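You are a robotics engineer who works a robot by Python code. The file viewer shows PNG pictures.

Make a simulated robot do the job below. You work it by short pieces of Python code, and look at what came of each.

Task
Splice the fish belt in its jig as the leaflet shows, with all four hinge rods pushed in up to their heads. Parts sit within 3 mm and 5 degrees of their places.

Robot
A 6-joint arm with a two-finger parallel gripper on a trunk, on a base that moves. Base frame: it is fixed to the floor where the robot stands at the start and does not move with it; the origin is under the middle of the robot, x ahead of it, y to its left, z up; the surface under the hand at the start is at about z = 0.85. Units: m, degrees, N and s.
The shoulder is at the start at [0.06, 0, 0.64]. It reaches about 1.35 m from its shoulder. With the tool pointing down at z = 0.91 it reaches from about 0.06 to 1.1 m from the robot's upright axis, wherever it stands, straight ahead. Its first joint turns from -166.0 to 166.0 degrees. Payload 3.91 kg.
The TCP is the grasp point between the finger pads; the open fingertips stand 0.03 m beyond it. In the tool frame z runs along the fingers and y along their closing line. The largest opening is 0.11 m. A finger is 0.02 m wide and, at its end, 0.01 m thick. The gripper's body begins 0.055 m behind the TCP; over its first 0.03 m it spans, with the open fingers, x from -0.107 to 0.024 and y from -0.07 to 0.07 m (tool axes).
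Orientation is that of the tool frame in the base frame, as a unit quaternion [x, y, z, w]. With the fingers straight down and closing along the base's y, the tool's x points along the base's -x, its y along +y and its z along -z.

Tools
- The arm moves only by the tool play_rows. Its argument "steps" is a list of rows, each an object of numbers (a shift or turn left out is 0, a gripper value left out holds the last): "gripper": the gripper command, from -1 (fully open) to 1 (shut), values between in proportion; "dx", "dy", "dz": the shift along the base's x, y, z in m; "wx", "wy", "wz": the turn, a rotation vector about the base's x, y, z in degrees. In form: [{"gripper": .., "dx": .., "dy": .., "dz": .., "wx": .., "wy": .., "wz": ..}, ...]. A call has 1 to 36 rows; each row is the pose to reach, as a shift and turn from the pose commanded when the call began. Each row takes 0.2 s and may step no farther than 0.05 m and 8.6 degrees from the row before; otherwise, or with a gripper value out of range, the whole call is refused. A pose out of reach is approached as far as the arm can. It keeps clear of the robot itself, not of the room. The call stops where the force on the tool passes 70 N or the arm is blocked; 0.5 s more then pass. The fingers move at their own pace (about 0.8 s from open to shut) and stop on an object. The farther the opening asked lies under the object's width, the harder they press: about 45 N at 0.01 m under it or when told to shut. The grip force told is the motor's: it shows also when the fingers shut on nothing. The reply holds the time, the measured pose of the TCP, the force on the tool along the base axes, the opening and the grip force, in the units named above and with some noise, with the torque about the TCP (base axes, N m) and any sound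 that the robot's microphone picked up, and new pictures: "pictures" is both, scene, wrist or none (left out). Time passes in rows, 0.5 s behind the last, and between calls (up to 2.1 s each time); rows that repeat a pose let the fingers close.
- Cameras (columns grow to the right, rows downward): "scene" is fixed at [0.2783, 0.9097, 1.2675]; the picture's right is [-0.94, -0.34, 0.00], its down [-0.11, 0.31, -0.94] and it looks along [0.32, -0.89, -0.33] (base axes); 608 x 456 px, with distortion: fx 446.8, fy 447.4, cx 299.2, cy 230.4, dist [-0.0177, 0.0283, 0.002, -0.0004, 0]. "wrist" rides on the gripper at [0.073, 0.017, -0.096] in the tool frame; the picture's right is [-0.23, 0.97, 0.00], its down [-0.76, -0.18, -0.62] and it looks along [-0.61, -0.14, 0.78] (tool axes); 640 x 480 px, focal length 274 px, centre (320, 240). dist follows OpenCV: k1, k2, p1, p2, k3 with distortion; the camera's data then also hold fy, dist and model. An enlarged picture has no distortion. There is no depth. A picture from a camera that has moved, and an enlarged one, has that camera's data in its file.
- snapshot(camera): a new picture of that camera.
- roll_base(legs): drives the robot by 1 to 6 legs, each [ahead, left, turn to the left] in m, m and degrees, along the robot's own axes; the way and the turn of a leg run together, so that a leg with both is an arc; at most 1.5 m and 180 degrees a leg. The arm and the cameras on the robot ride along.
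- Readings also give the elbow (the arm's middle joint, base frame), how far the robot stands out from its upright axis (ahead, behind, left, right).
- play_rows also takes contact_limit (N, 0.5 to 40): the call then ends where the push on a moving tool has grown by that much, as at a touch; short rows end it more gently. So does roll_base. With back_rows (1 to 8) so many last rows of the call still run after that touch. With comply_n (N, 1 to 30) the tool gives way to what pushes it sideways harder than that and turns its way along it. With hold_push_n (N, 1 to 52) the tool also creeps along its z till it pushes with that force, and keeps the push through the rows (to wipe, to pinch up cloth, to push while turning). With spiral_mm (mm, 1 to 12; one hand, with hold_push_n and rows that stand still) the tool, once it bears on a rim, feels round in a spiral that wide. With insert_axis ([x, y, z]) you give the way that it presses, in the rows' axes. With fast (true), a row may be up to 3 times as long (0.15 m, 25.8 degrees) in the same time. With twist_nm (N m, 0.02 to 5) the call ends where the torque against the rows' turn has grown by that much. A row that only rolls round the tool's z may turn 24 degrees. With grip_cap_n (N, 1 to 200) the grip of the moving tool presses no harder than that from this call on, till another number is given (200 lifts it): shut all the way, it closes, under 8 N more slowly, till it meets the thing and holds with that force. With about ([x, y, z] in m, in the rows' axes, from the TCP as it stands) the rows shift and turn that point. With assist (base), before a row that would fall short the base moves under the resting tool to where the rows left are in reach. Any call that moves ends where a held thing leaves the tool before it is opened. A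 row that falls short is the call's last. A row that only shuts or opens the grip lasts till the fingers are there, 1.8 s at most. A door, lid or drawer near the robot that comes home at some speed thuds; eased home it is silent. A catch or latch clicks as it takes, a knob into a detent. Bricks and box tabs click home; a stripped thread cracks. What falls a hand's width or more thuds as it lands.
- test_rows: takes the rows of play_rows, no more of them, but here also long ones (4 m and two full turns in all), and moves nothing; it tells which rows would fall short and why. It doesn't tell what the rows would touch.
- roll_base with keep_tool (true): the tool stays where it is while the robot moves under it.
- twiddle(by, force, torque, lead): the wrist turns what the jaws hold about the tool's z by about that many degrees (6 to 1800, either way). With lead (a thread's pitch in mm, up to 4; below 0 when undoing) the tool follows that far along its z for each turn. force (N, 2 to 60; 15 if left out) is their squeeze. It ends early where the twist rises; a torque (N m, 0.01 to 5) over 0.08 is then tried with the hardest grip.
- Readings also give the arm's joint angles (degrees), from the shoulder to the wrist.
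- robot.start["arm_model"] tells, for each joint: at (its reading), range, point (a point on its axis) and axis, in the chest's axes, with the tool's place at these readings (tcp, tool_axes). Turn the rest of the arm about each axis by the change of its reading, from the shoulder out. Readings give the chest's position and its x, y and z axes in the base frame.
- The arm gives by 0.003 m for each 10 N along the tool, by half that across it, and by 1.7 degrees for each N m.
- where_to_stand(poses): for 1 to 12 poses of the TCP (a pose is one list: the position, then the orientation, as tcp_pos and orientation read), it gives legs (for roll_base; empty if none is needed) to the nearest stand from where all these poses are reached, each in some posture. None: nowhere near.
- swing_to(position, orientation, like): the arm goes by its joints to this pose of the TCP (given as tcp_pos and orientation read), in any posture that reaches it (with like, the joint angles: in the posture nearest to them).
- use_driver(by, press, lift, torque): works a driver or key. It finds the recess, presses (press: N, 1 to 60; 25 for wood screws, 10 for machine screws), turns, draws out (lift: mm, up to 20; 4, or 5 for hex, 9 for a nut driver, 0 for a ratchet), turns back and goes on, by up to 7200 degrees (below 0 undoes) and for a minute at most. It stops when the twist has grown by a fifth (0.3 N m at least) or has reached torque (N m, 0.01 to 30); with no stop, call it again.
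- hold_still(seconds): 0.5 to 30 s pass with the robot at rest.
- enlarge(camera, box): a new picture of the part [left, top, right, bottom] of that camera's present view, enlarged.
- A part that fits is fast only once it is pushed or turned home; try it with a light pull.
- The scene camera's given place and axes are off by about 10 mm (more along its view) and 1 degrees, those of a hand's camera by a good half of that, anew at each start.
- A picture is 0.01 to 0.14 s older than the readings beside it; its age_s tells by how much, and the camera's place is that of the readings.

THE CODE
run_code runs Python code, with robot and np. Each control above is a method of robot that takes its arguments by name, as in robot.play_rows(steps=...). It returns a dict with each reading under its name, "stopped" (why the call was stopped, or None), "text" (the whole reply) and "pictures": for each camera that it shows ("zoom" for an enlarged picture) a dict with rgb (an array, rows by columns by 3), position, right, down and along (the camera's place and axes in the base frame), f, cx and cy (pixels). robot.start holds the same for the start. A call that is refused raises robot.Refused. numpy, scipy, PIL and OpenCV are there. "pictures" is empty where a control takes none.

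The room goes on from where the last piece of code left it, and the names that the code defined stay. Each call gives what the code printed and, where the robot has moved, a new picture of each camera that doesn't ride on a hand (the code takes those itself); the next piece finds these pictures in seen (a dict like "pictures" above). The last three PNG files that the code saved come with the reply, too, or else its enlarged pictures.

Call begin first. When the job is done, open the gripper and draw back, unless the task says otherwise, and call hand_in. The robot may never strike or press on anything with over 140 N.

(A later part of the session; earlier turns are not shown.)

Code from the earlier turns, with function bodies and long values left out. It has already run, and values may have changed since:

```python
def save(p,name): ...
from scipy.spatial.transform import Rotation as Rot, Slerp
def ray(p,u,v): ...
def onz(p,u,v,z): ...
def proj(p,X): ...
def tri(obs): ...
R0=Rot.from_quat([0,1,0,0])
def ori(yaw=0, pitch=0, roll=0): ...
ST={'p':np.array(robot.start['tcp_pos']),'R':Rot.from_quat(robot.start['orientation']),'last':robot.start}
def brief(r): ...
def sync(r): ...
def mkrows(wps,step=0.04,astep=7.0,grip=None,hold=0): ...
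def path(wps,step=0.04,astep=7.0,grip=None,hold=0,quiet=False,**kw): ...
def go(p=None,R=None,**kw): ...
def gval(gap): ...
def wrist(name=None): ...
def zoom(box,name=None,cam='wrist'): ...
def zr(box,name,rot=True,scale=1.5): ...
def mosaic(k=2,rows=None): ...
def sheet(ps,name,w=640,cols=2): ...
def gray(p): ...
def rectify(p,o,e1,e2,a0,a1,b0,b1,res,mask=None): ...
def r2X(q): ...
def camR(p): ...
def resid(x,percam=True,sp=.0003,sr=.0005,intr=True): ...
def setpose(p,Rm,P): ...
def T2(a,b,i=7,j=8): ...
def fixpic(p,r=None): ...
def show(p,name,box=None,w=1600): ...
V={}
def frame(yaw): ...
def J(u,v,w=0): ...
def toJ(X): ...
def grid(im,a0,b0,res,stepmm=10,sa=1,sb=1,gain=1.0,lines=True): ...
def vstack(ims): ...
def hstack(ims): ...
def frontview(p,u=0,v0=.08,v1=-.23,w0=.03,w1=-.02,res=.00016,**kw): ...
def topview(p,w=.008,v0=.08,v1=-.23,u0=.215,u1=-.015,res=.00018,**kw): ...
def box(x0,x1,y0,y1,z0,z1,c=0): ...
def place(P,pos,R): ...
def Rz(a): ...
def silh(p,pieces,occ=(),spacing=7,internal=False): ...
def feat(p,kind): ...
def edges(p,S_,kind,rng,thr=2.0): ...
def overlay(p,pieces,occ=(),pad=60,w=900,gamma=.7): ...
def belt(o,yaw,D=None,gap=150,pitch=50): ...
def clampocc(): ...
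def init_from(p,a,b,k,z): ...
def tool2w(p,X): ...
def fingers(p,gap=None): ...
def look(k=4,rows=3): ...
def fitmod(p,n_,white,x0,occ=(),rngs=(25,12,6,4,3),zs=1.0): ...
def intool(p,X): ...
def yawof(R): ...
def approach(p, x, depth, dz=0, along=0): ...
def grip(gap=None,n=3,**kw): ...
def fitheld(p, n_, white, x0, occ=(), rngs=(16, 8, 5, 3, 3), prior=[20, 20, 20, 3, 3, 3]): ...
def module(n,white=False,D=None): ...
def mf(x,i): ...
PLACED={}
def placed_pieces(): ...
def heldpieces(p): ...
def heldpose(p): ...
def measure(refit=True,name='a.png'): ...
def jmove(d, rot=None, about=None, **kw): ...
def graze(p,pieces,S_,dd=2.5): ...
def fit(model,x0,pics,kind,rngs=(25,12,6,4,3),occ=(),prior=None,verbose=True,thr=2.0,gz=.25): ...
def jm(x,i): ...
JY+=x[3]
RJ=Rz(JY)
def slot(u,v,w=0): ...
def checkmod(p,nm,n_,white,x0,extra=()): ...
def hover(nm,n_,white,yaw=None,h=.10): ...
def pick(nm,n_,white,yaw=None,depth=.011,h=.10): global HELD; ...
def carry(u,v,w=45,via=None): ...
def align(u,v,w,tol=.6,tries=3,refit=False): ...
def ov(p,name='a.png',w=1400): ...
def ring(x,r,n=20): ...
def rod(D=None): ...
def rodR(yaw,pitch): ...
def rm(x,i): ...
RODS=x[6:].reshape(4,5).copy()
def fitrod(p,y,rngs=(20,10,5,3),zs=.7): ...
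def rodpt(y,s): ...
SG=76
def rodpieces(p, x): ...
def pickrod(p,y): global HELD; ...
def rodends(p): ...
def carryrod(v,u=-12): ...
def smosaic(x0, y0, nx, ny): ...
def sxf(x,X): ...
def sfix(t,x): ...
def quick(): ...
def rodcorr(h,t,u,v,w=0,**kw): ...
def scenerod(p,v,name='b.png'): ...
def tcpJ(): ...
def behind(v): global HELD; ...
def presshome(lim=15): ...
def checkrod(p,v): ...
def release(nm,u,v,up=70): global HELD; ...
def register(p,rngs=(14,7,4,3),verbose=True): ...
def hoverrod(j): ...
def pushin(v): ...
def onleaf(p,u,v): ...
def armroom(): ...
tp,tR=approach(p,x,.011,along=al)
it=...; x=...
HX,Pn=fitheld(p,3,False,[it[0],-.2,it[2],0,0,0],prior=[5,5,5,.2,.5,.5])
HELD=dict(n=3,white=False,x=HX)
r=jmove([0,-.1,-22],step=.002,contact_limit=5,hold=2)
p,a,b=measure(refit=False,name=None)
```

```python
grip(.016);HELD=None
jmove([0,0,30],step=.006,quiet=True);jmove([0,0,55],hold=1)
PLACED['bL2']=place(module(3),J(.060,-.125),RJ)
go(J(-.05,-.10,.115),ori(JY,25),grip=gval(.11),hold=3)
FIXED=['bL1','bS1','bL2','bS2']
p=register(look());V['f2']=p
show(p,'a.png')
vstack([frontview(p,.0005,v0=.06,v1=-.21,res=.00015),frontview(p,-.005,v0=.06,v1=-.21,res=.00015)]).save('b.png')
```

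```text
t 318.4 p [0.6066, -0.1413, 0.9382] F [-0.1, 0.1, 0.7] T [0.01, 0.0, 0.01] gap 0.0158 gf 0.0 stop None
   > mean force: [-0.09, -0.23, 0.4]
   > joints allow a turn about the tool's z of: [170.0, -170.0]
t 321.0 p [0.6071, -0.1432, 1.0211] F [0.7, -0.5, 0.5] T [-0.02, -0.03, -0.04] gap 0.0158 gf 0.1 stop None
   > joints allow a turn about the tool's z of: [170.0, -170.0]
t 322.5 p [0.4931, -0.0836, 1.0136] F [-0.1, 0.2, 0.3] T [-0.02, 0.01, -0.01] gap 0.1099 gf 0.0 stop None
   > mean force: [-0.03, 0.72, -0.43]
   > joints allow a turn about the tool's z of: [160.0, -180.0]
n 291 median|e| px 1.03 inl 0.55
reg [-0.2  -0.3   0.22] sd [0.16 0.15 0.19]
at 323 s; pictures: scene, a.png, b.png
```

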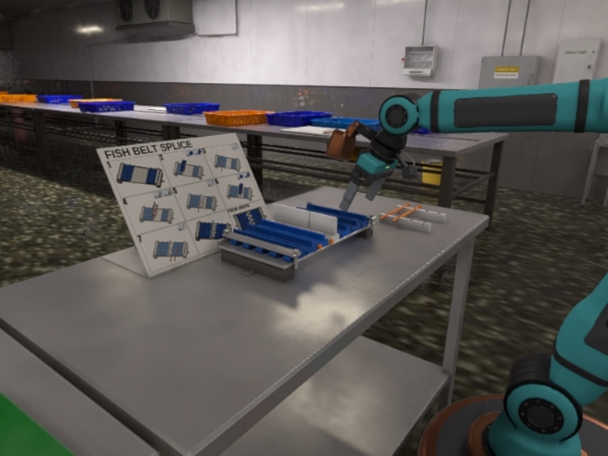

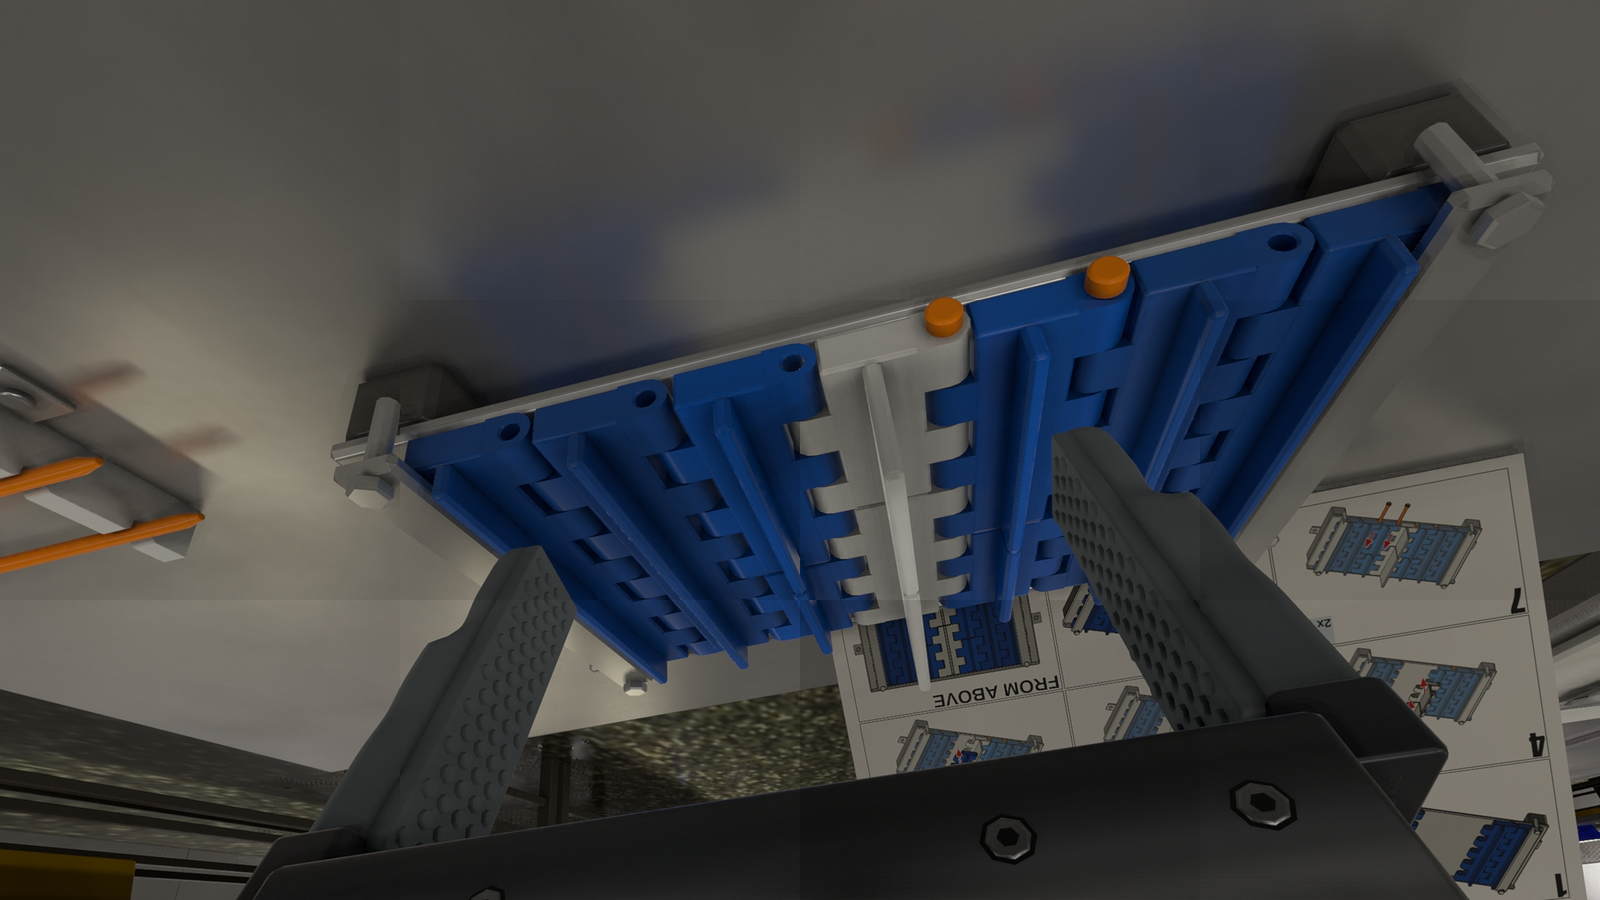

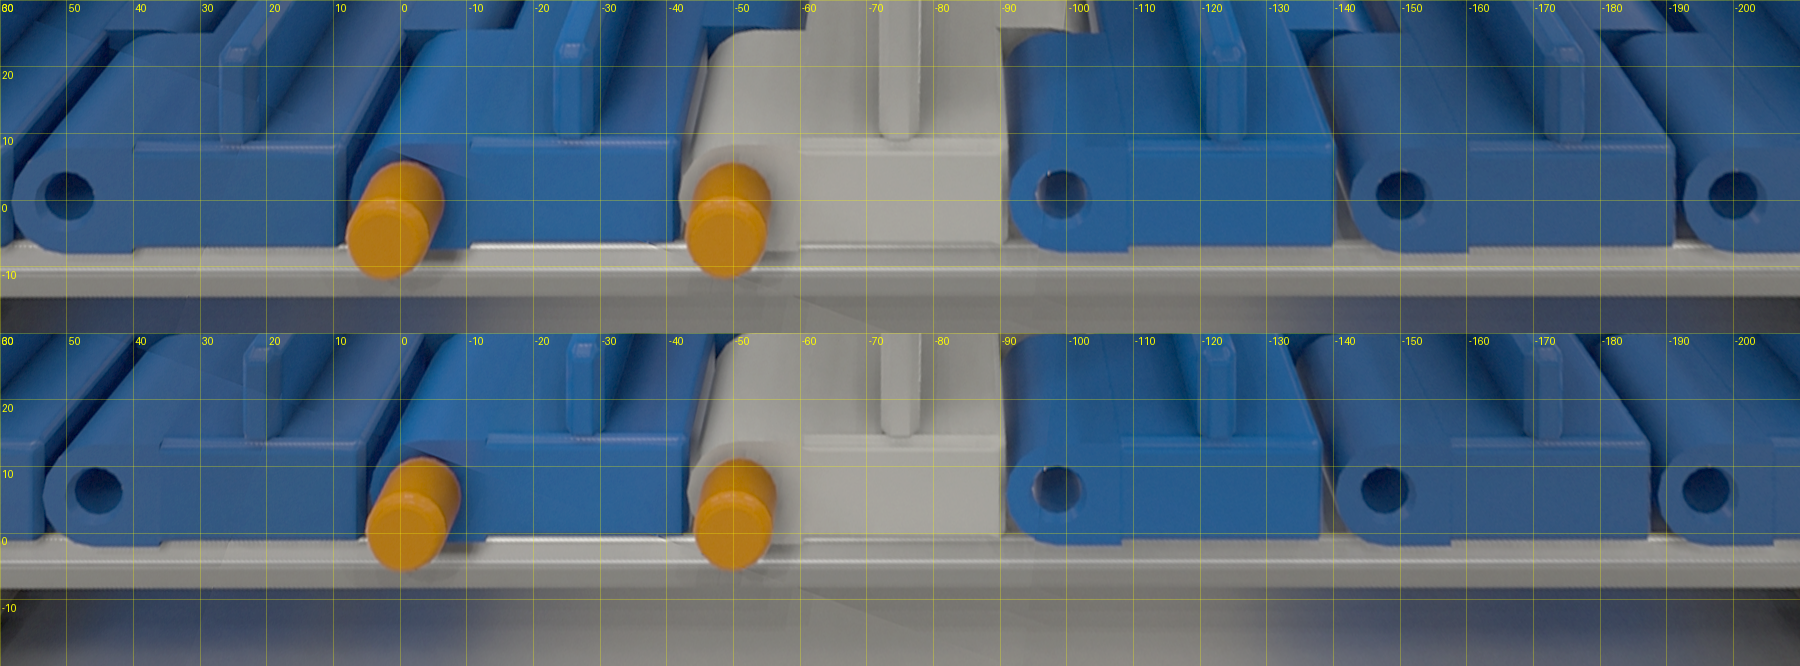

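```python
go(J(-.09,-.12,.145),ori(JY))
p,y,Pn=hoverrod(2)
assert np.linalg.norm(y[:2]-RODS[2][:2])<4
import io,contextlib
def pickrod2(p,y):
    global HELD
    tp=ST['p']+rodpt(y,SG)+[0,0,.020]-p['Pt'];tR=ori(73.9)*p['Rt'].inv()*ST['R']
    go(tp+[0,0,.022],tR,quiet=True)
    r=go(tp,step=.005,contact_limit=6,hold=2);assert not r['stopped']
    p=look();y,Pn=fitrod(p,y);it=intool(p,rodpt(y,SG))*1000;print(y,it)
    if abs(it[1])>.7:
        go(ST['p']+p['Rt'].apply([0,it[1]/1000,0]),hold=2);p=look();y,Pn=fitrod(p,y);it=intool(p,rodpt(y,SG))*1000;print(y,it)
    assert abs(it[1])<1.5
    h=intool(p,rodpt(y,0))*1000;d=(R0*p['Rt'].inv()).apply(rodR(y[3],y[4]).apply([1,0,0]));pit=np.degrees(np.arcsin(d[2]))
    r=grip();assert .003<r['finger_gap']<.008
    go(ST['p']+[0,0,.012],step=.003,quiet=True)
    go(ST['p']+[0,0,.09],hold=2)
    p=look();x=fit(lambda x,i:rodpieces(p,x),[h[0],-.2,h[2],0,pit],[p],'orange',rngs=(16,8,4,3),occ=fingers(p),gz=0,prior=[5,2,2,1,.3]);print('in hand',x,'before',h,pit)
    overlay(p,rodpieces(p,x),fingers(p),pad=200,w=700).save('a.png')
    HELD=dict(rod=True,x=np.array([x[0],-.2,h[2]-.4,0,pit+.08]))
pickrod2(p,y)
carryrod(-99.5)
p=quick();y=scenerod(p,-99.5)
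```

```text
t 324.6 p [0.4501, -0.0934, 1.0432] F [0.2, -0.1, 0.3] T [-0.01, -0.01, 0.0] gap 0.1099 gf 0.1 stop None
   > joints allow a turn about the tool's z of: [170.0, -170.0]
t 329.6 p [0.4237, -0.4688, 0.9594] F [0.5, -0.3, -0.1] T [-0.01, 0.04, -0.02] gap 0.0189 gf 0.1 stop None
   > mean force: [0.21, -0.13, -0.56]
   > joints allow a turn about the tool's z of: [290.0, -40.0]
n 200 median|e| px 0.80 inl 0.62
[ 402.8073 -541.9032  874.2309   74.0959    0.0219] [ 1.4604  0.8809 85.4202]
t 332.1 p [0.4228, -0.47, 0.8937] F [-0.4, 0.2, -0.3] T [-0.03, -0.01, -0.01] gap 0.0189 gf 0.0 stop None
   > mean force: [0.25, -0.03, 0.08]
   > joints allow a turn about the tool's z of: [290.0, -40.0]
n 236 median|e| px 0.74 inl 0.66
[ 402.3431 -542.103   873.9092   74.0411    0.0195] [-1.2475  0.5422 19.4734]
t 333.1 p [0.4225, -0.4703, 0.8935] F [0.6, 1.2, 0.1] T [0.0, -0.02, 0.0] gap 0.0058 gf 45.7 stop None
   > mean force: [-0.03, 0.38, 0.65]
   > joints allow a turn about the tool's z of: [290.0, -40.0]
t 335.8 p [0.4231, -0.4697, 0.9957] F [0.8, -0.2, 0.5] T [-0.05, 0.0, -0.03] gap 0.0058 gf 44.8 stop None
   > mean force: [-0.39, -0.1, 1.04]
   > joints allow a turn about the tool's z of: [290.0, -40.0]
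n 152 median|e| px 0.33 inl 0.82
in hand [74.6632 -0.6044 22.851  -0.0579  0.0756] before [74.7516  0.2231 19.6605] 0.14103251816839488
t 342.4 p [0.4128, -0.0608, 0.9168] F [0.7, 1.3, -0.4] T [-0.02, 0.02, -0.01] gap 0.0058 gf 45.0 stop None
   > mean force: [-0.24, -0.23, 0.15]
   > joints allow a turn about the tool's z of: [160.0, -180.0]
kin head [-207.02 -100.41   -0.83] tip [ -10.49 -100.95   -0.25] | scene says tip du,dw,dpitch [-0.25 -1.36  0.09]
at 342 s; pictures: scene, a.png, b.png
```

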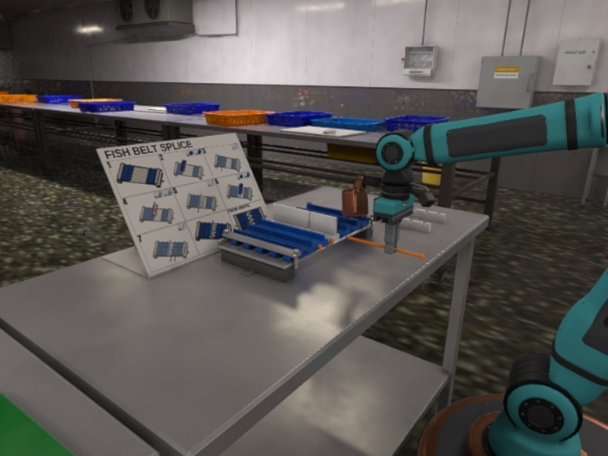

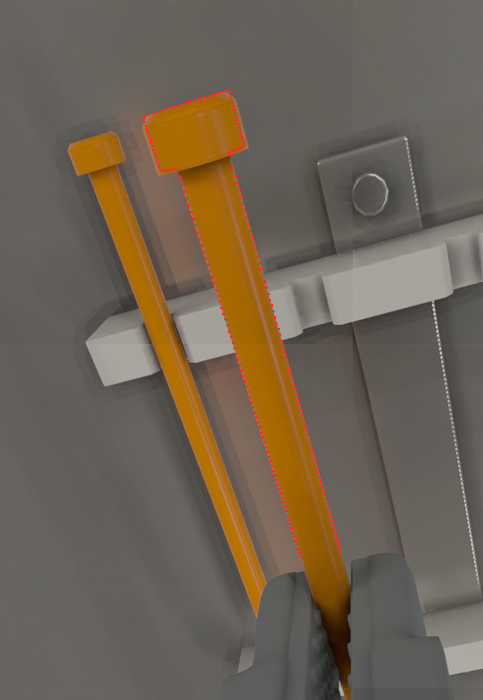

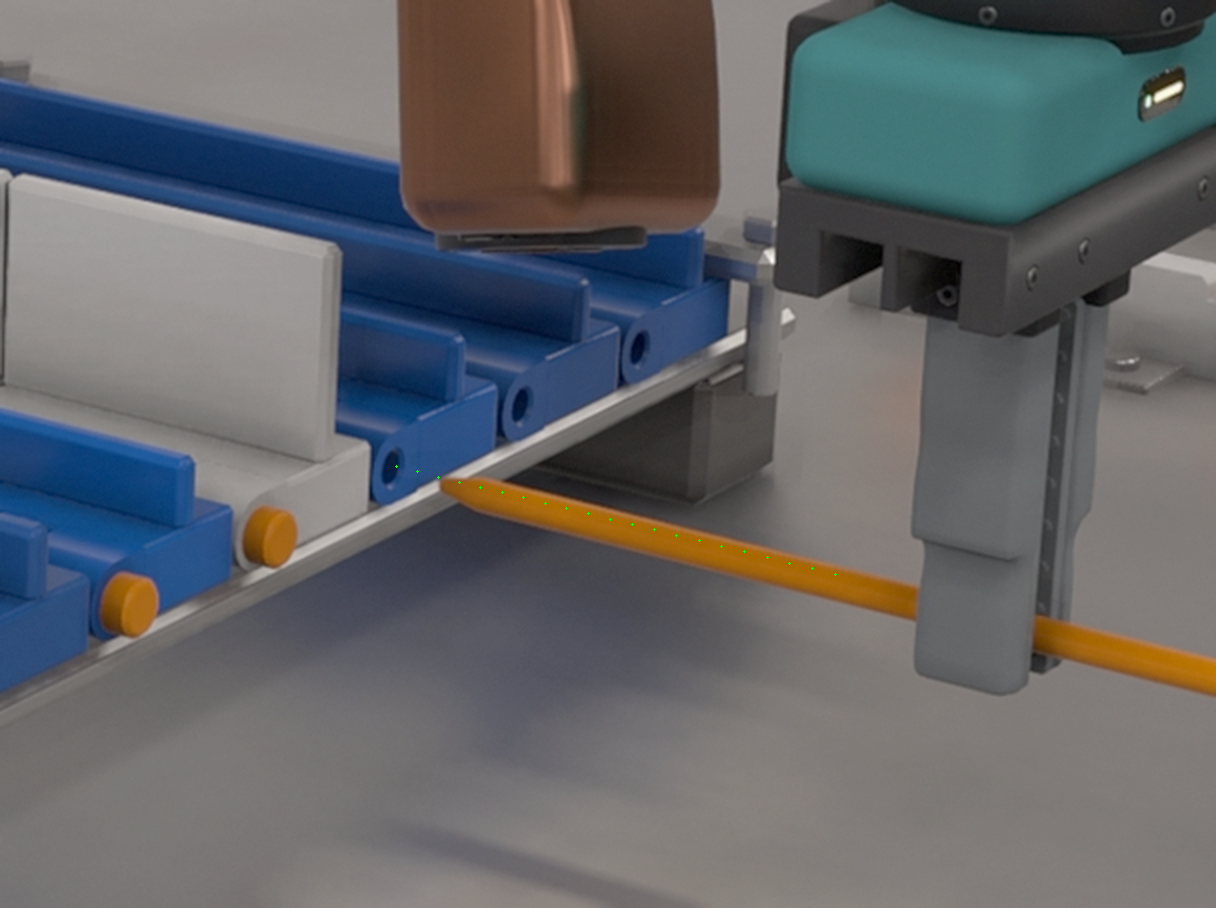

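```python
def corr(p,y,u,v,g=.7):
    h,t=rodends(p);t[2]+=y[1]*g;h[2]+=y[1]*g-np.radians(y[2])*196*g
    return rodcorr(h,t,u,v,0.1,contact_limit=4,step=.004)
corr(p,y,-3,-99.6)
p=quick();y=scenerod(p,-99.5)
```

```text
t 343.6 p [0.4193, -0.0607, 0.9195] F [0.2, -0.1, 0.0] T [0.01, 0.0, -0.01] gap 0.0058 gf 45.1 stop None
   > mean force: [-0.01, -0.29, -0.22]
   > joints allow a turn about the tool's z of: [160.0, -170.0]
kin head [-200.91  -99.1     1.15] tip [  -4.38 -100.03    1.78] | scene says tip du,dw,dpitch [-0.07 -1.86 -0.02]
at 344 s; pictures: scene, b.png
```

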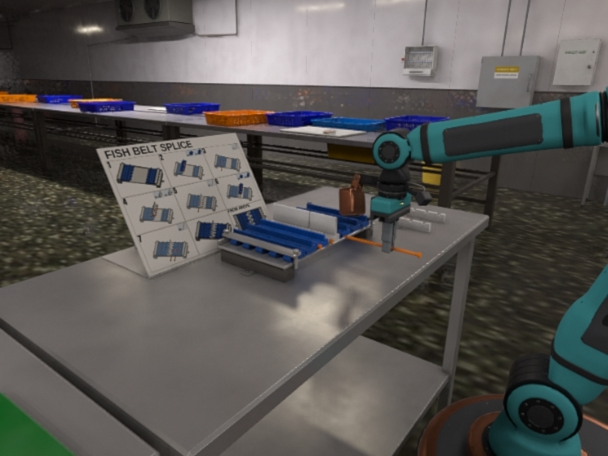

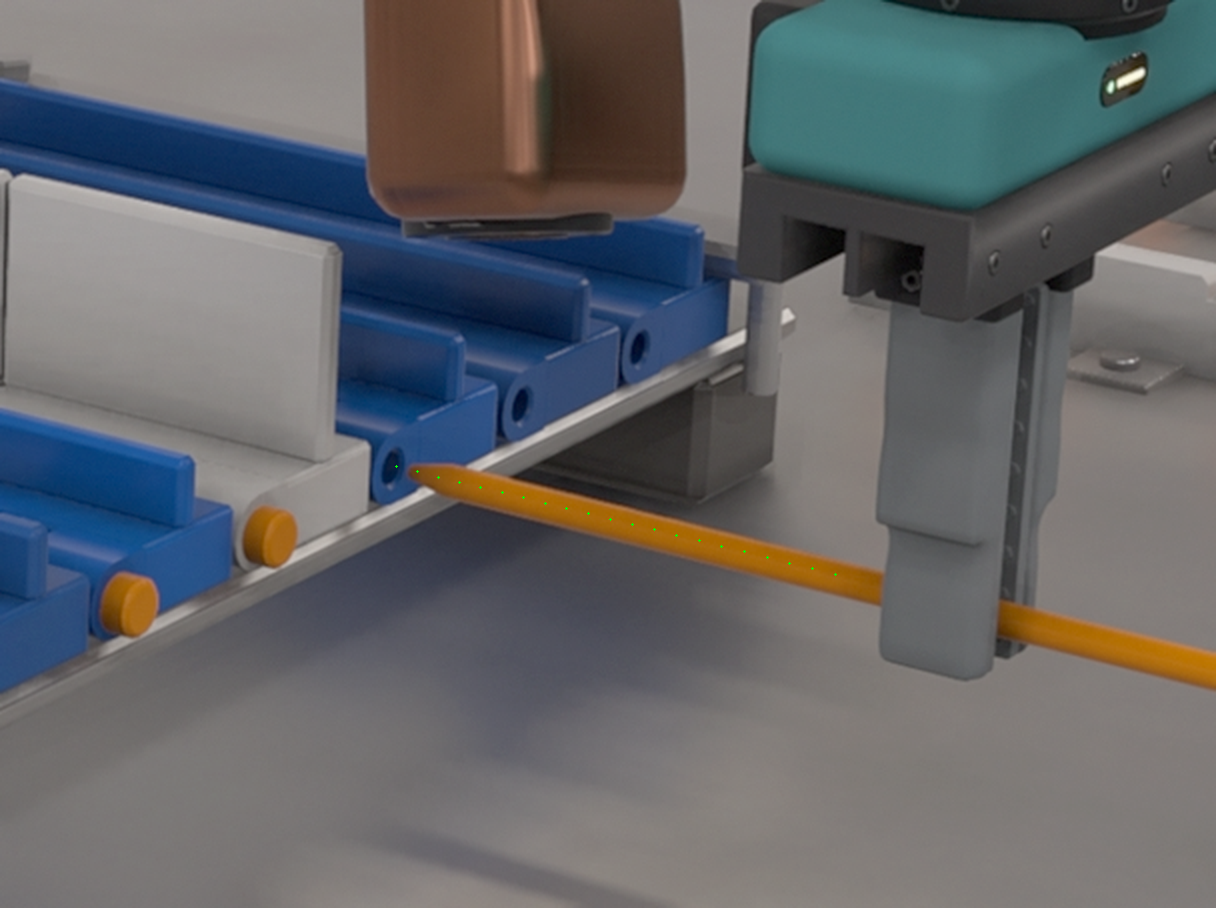

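```python
Q=Rot.from_rotvec(RJ.apply([0,.12,.2]),degrees=True)
r=path([(ST['p']+RJ.apply([.002,0,.0002]),Q*ST['R']),(ST['p']+RJ.apply([.039,0,.0002]),None)],step=.003,contact_limit=6,hold=2)
p=quick();y=scenerod(p,-99.5)
```

```text
t 347.0 p [0.4573, -0.0735, 0.9187] F [0.2, -0.5, 0.6] T [-0.02, -0.02, 0.01] gap 0.0058 gf 45.1 stop None
   > mean force: [0.5, 0.23, -0.31]
   > joints allow a turn about the tool's z of: [160.0, -170.0]
kin head [-161.03 -100.97    0.67] tip [ 35.5  -99.78   1.43] | scene says tip du,dw,dpitch [ 0.24 -1.11 -0.04]
at 347 s; pictures: scene, b.png
```

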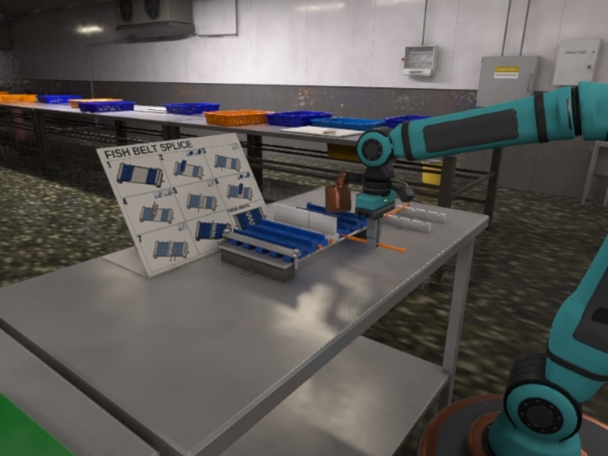

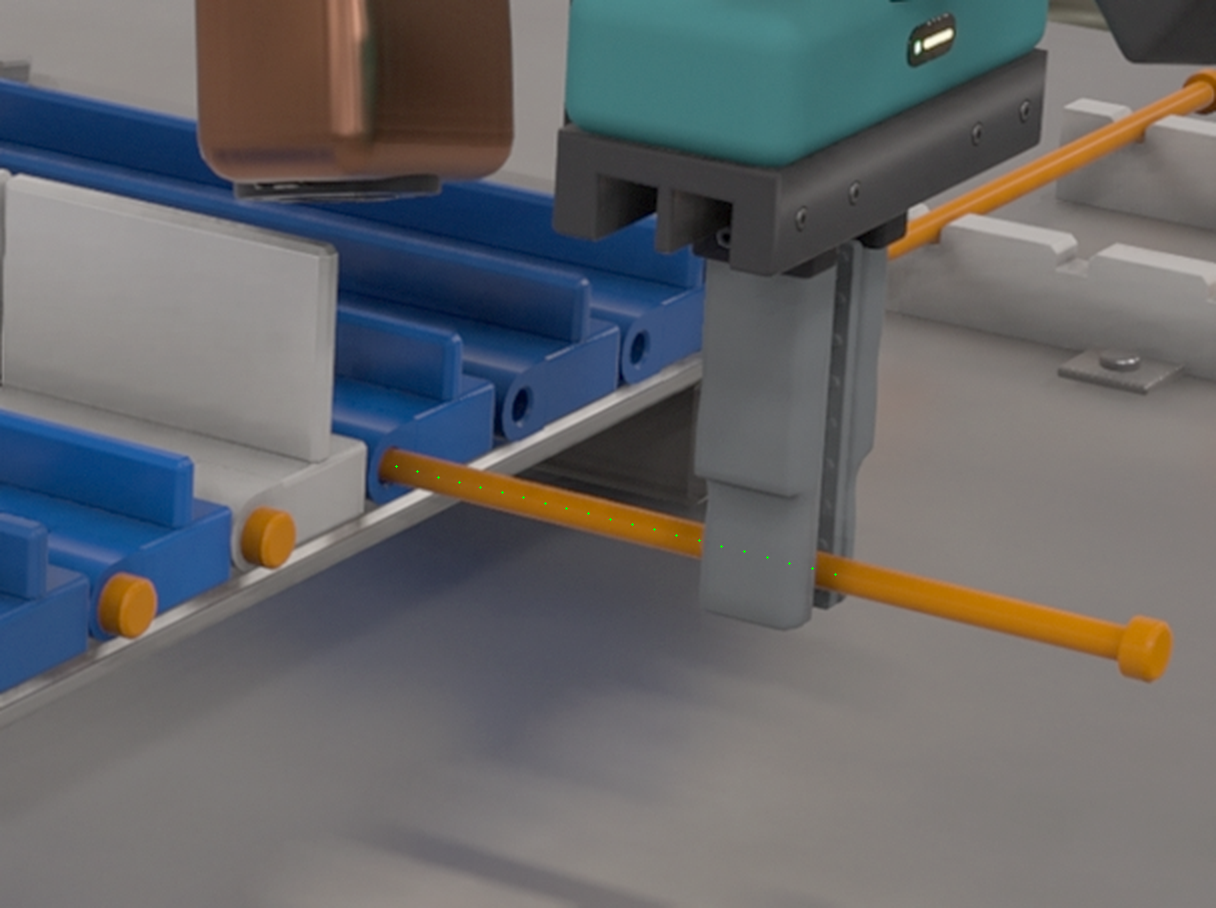

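```python
Q=Rot.from_rotvec(RJ.apply([0,.1,-.25]),degrees=True)
r=path([(ST['p']+RJ.apply([.0645,.0003,0]),Q*ST['R'])],step=.003,contact_limit=8,hold=2)
p=quick();y=scenerod(p,-99.5)
if not r['stopped']:
    p,y,Pn=behind(-100);zoom([315,195,416,271],'a.png',cam='scene')
```

```text
t 352.0 p [0.519, -0.0898, 0.9183] F [-0.1, 0.2, -0.1] T [0.01, 0.01, 0.01] gap 0.0058 gf 45.0 stop None
   > mean force: [0.35, 0.08, -0.04]
   > joints allow a turn about the tool's z of: [160.0, -170.0]
kin head [-96.72 -99.54   0.95] tip [ 99.81 -98.93   1.07] | scene says tip du,dw,dpitch [ 0.65 -0.46  0.05]
t 353.0 p [0.5194, -0.0896, 0.9183] F [-0.9, 0.0, 0.2] T [0.01, -0.02, 0.02] gap 0.0246 gf 0.1 stop None
   > mean force: [0.26, -0.13, 0.24]
   > joints allow a turn about the tool's z of: [160.0, -170.0]
t 358.1 p [0.4196, -0.0635, 0.9197] F [-1.1, -0.2, 0.6] T [0.04, -0.01, -0.02] gap 0.0246 gf 0.1 stop None
   > joints allow a turn about the tool's z of: [160.0, -170.0]
n 37 median|e| px 0.28 inl 0.81
head at [-96.6947 -99.4201  -0.0081] yaw 0.25544210618040886 tcp [-124.7784 -100.7817   21.2314]
at 358 s; pictures: scene, b.png, a.png
```

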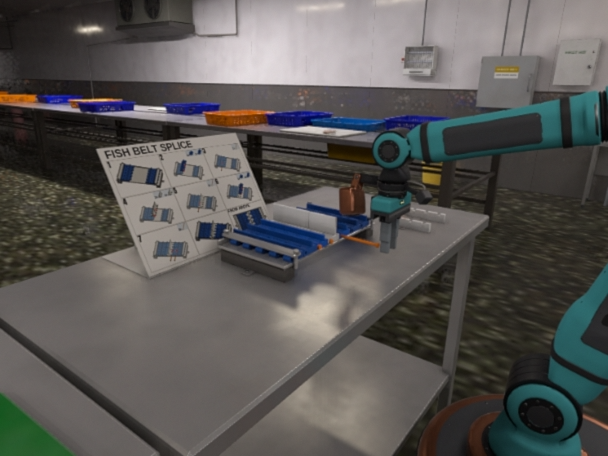

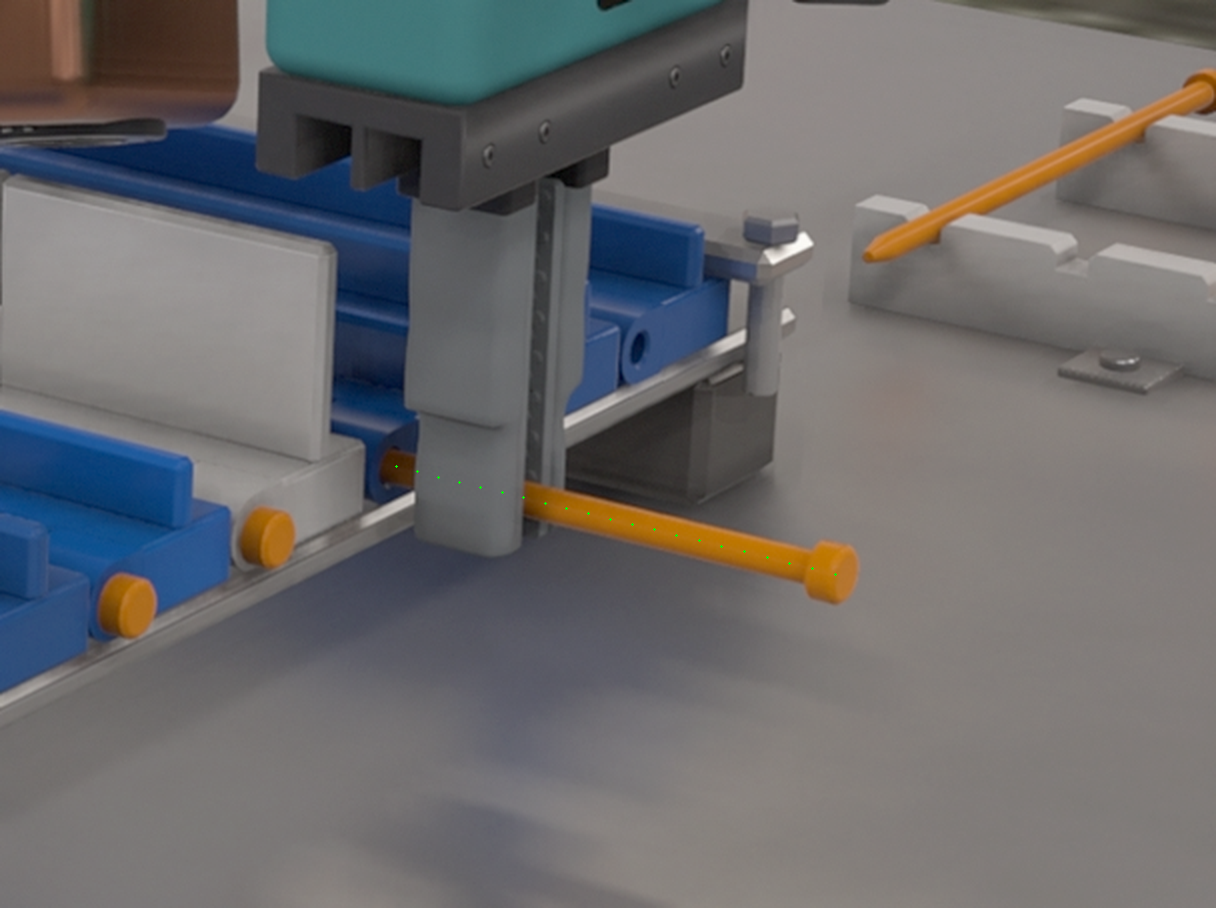

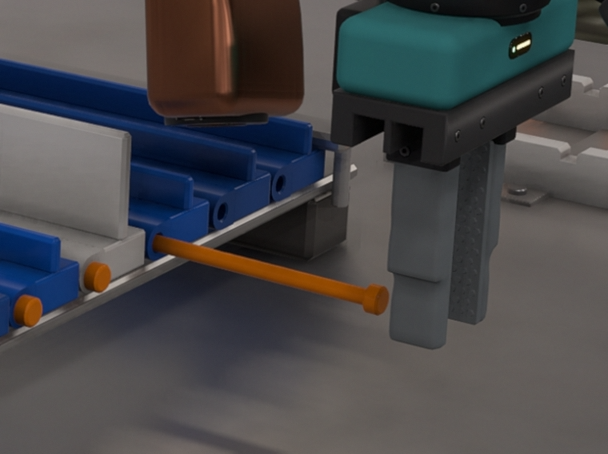

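```python
if pushin(-100):
    presshome()
    path([(J(-.07,-.10,.10),None),(J(-.05,-.10,.115),ori(JY,25))],grip=gval(.11),hold=3)
    p=register(look());V['f3']=p
    vstack([frontview(p,.0005,v0=.06,v1=-.21,res=.00015)]).save('a.png')
z=zoom([290,200,391,276],'b.png',cam='scene')
```

```text
t 359.3 p [0.4194, -0.0631, 0.9196] F [0.0, -0.2, -0.1] T [0.02, 0.0, 0.03] gap 0.0 gf 30.7 stop None
   > mean force: [0.25, 0.02, 0.11]
   > joints allow a turn about the tool's z of: [160.0, -170.0]
t 365.4 p [0.5264, -0.0925, 0.9202] F [-0.2, 0.4, -0.3] T [0.01, 0.02, -0.01] gap 0.0 gf 31.0 stop None
   > joints allow a turn about the tool's z of: [160.0, -170.0]
[-13.9709 -99.7348  21.64  ]
t 368.9 p [0.5274, -0.0935, 0.9243] F [-3.5, 0.9, -0.7] T [0.01, 0.04, 0.01] gap 0.0 gf 30.7 stop stopped in row 10: the force on the tool changed by as much as was asked; the commanded pose now lies on the row's line, as far along as the tool got
   > mean force: [-14.63, 1.57, 0.06]
   > joints allow a turn about the tool's z of: [160.0, -170.0]
   > stopped in row 10: the force on the tool changed by as much as was asked; the commanded pose now lies on the row's line, as far along as the tool got
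[ -12.7715 -100.2911   25.4133]
t 371.9 p [0.4929, -0.0841, 1.0137] F [-0.4, -1.1, 0.4] T [0.02, 0.02, 0.01] gap 0.1096 gf 0.1 stop None
   > mean force: [0.5, 0.04, 0.33]
   > joints allow a turn about the tool's z of: [160.0, -180.0]
n 272 median|e| px 0.69 inl 0.59
reg [ 0.45 -0.56 -0.59] sd [0.17 0.16 0.2 ]
at 372 s; pictures: scene, a.png, b.png
```

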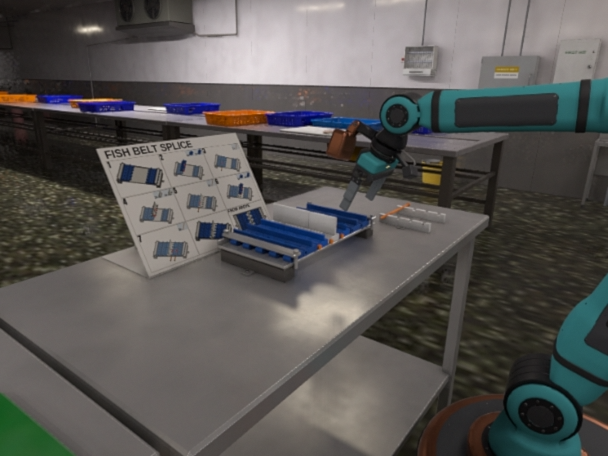

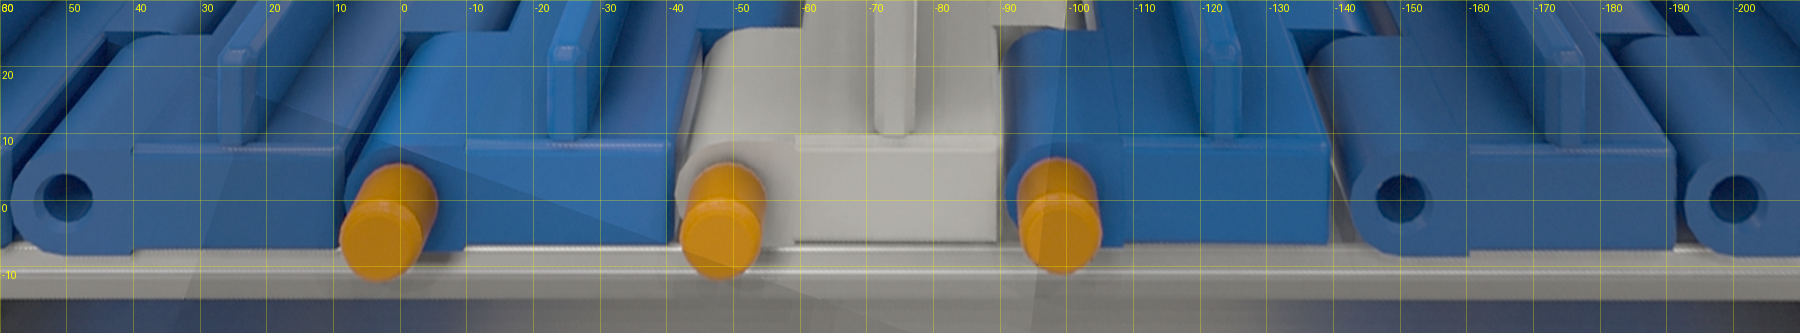

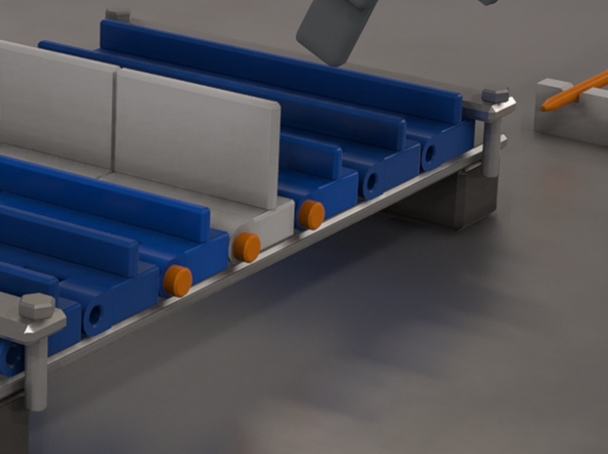

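```python
go(J(-.09,-.12,.145),ori(JY))
p,y,Pn=hoverrod(3)
assert np.linalg.norm(y[:2]-RODS[3][:2])<4
pickrod2(p,y)
carryrod(-150)
p=quick();y=scenerod(p,-150,None)
corr(p,y,-3,-149.8,.8)
p=quick();y=scenerod(p,-150)
```

```text
t 373.3 p [0.4467, -0.091, 1.0438] F [0.5, -0.1, 0.1] T [0.02, -0.01, -0.01] gap 0.1096 gf 0.2 stop None
   > joints allow a turn about the tool's z of: [170.0, -170.0]
t 378.0 p [0.4611, -0.4795, 0.9598] F [0.1, -0.9, 0.2] T [0.01, 0.01, 0.03] gap 0.0186 gf 0.0 stop None
   > mean force: [-0.14, -0.16, -0.37]
   > joints allow a turn about the tool's z of: [290.0, -40.0]
n 205 median|e| px 0.82 inl 0.64
[ 440.5891 -552.2208  874.2407   74.0355    0.015 ] [ 0.4126 -0.897  85.1169]
t 380.5 p [0.4624, -0.4783, 0.8957] F [0.0, 0.2, -0.6] T [-0.01, 0.0, 0.02] gap 0.0186 gf 0.0 stop None
   > mean force: [-0.03, 0.05, -0.13]
   > joints allow a turn about the tool's z of: [290.0, -40.0]
n 248 median|e| px 0.80 inl 0.62
[ 441.298  -552.7495  873.763    74.1002    0.0124] [ 1.4797  0.4342 21.3116]
t 381.5 p [0.4626, -0.4781, 0.8957] F [-1.7, -1.2, 1.3] T [0.08, 0.0, -0.08] gap 0.0057 gf 44.5 stop None
   > mean force: [-0.84, -0.03, 1.18]
   > joints allow a turn about the tool's z of: [290.0, -40.0]
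t 383.9 p [0.4638, -0.4786, 0.9959] F [-0.3, 0.3, 0.0] T [-0.01, 0.01, -0.01] gap 0.0057 gf 44.7 stop None
   > mean force: [-0.02, -0.06, 0.97]
   > joints allow a turn about the tool's z of: [290.0, -40.0]
n 162 median|e| px 0.23 inl 0.81
in hand [77.4963 -0.3977 24.001  -0.1763  0.0741] before [77.4789  0.7317 21.4839] 0.12990277997154911
t 390.3 p [0.4002, -0.1089, 0.9201] F [0.3, -0.3, -0.4] T [0.01, 0.02, -0.02] gap 0.0057 gf 45.4 stop None
   > mean force: [0.5, -0.19, -0.11]
   > joints allow a turn about the tool's z of: [170.0, -170.0]
kin head [-208.62 -149.91   -0.39] tip [ -12.1  -149.26    1.7 ] | scene says tip du,dw,dpitch [ 0.62 -0.57  0.25]
t 391.7 p [0.4092, -0.1107, 0.92] F [0.4, -0.1, 0.2] T [0.03, -0.01, 0.07] gap 0.0057 gf 44.9 stop None
   > mean force: [0.42, 0.07, -0.01]
   > joints allow a turn about the tool's z of: [170.0, -170.0]
kin head [-198.66 -149.      1.08] tip [  -2.14 -150.38    0.38] | scene says tip du,dw,dpitch [ 0.12 -0.29  0.1 ]
at 392 s; pictures: scene, a.png, b.png
```

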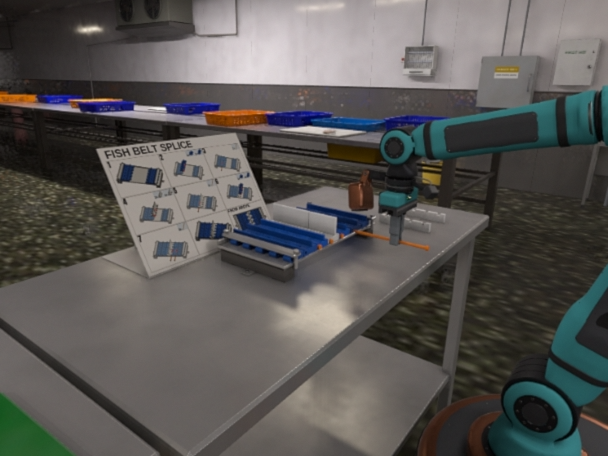

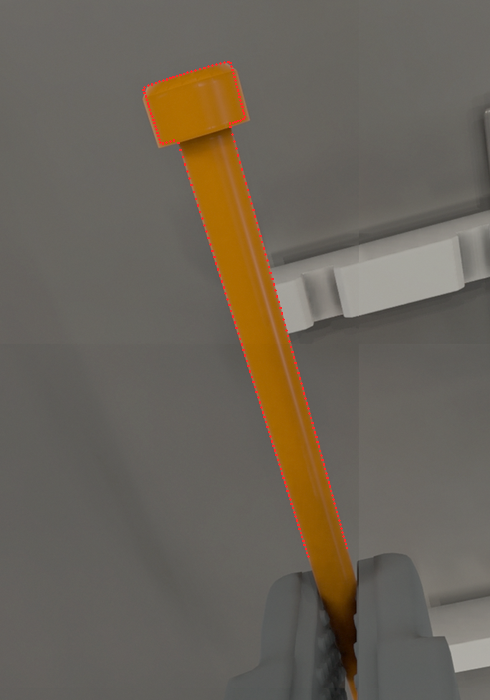

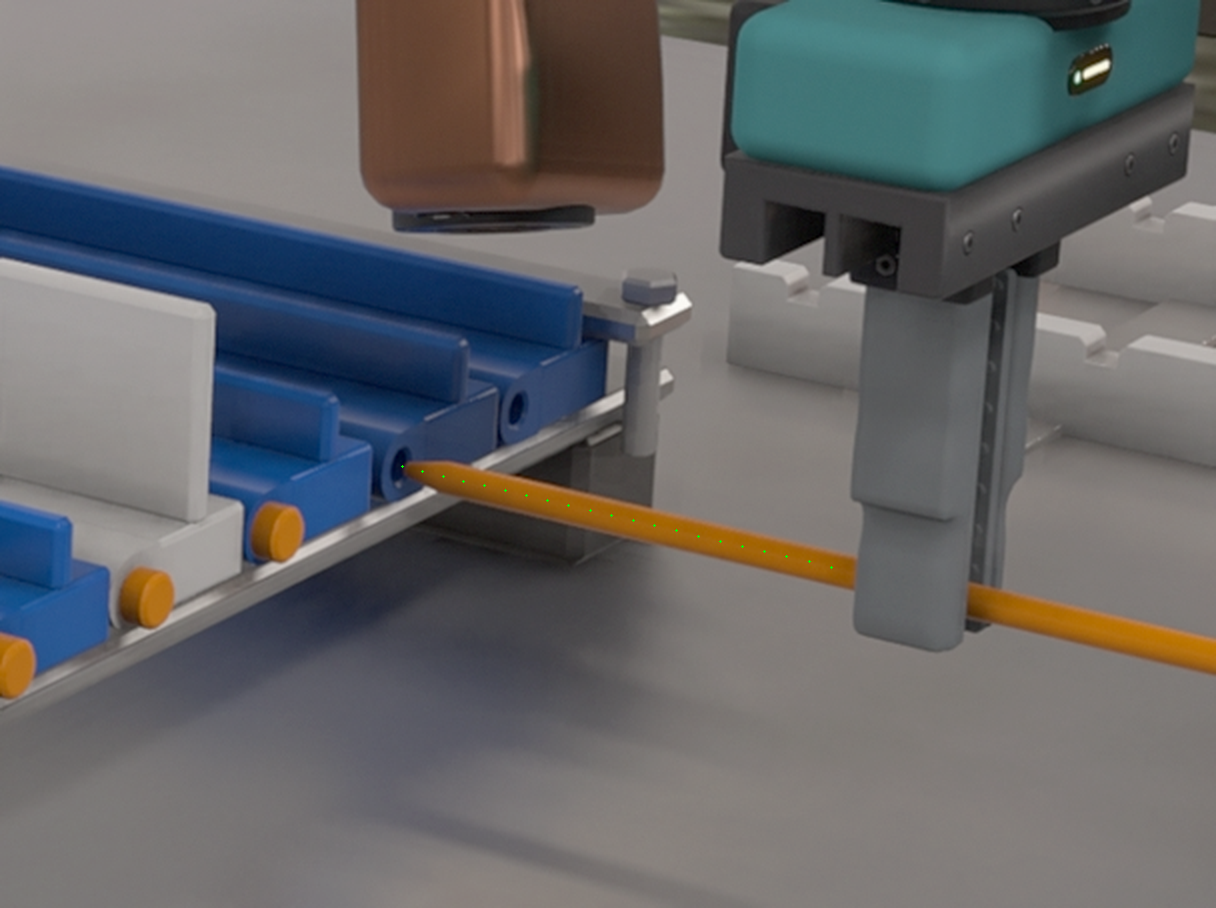

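```python
Q=Rot.from_rotvec(RJ.apply([0,0,.28]),degrees=True)
r=path([(ST['p']+RJ.apply([.002,-.0003,-.0001]),Q*ST['R']),(ST['p']+RJ.apply([.038,-.0003,-.0001]),None)],step=.003,contact_limit=7,hold=2)
p=quick();y=scenerod(p,-150)
```

```text
t 394.9 p [0.4464, -0.1219, 0.9204] F [-0.3, 0.4, 0.1] T [0.0, 0.01, 0.02] gap 0.0057 gf 45.0 stop None
   > mean force: [0.1, 0.5, -0.4]
   > joints allow a turn about the tool's z of: [170.0, -170.0]
kin head [-161.37 -150.26    1.54] tip [  35.16 -149.69    0.58] | scene says tip du,dw,dpitch [ 0.31 -0.49  0.24]
at 395 s; pictures: scene, b.png
```

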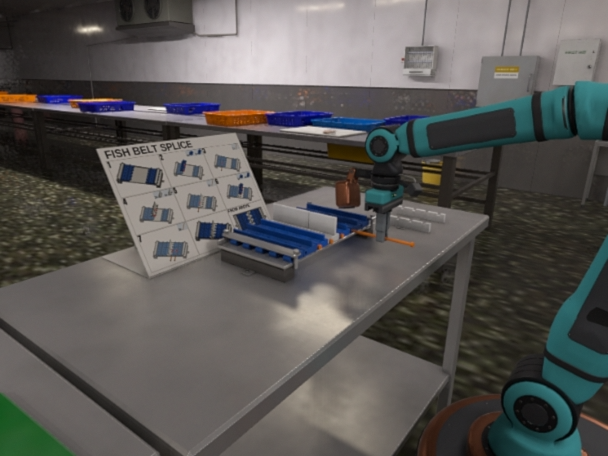

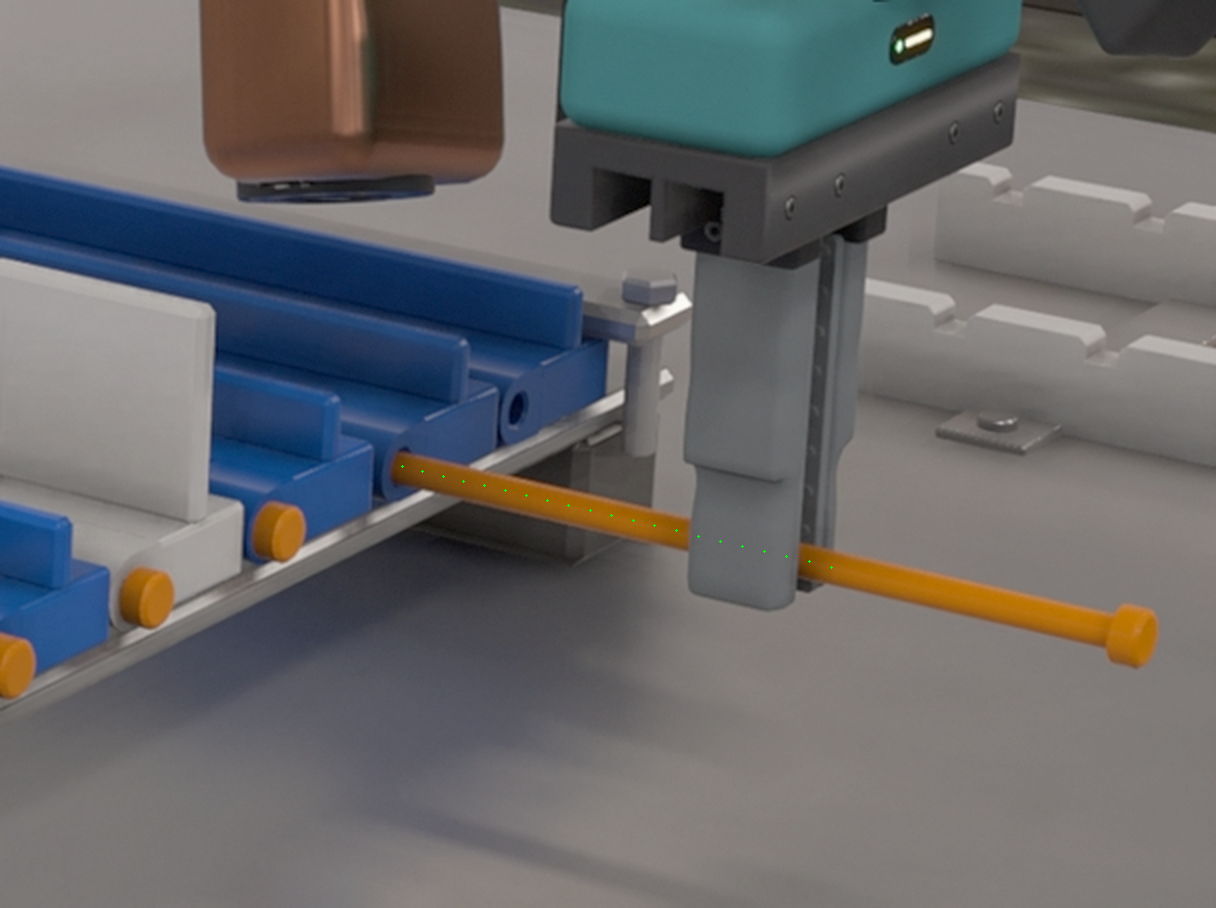

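```python
r=path([(ST['p']+RJ.apply([.064,0,0]),None)],step=.003,contact_limit=8,hold=2)
p=quick();y=scenerod(p,-150)
if not r['stopped']:
    p,y,Pn=behind(-150);zoom([325,190,426,266],'a.png',cam='scene')
```

```text
t 399.9 p [0.5057, -0.1397, 0.9194] F [-0.9, 0.0, -2.5] T [0.01, 0.06, -0.01] gap 0.0057 gf 45.6 stop None
   > mean force: [-0.51, 0.18, -2.35]
   > joints allow a turn about the tool's z of: [170.0, -170.0]
kin head [ -98.16 -150.17    0.71] tip [  98.37 -149.79   -0.8 ] | scene says tip du,dw,dpitch [0.52 0.62 0.08]
t 400.9 p [0.5081, -0.1398, 0.9202] F [-0.1, -0.4, -0.2] T [0.03, 0.0, 0.0] gap 0.0243 gf 0.2 stop None
   > mean force: [-0.03, 0.14, -0.38]
   > joints allow a turn about the tool's z of: [170.0, -170.0]
t 406.0 p [0.4052, -0.1103, 0.919] F [-0.3, -0.1, 0.5] T [0.04, -0.06, 0.0] gap 0.0243 gf 0.1 stop None
   > joints allow a turn about the tool's z of: [170.0, -170.0]
n 52 median|e| px 0.38 inl 0.83
head at [ -98.2583 -150.2902   -0.0146] yaw 0.020627067795050635 tcp [-125.3252 -149.98     20.8759]
at 406 s; pictures: scene, b.png, a.png
```

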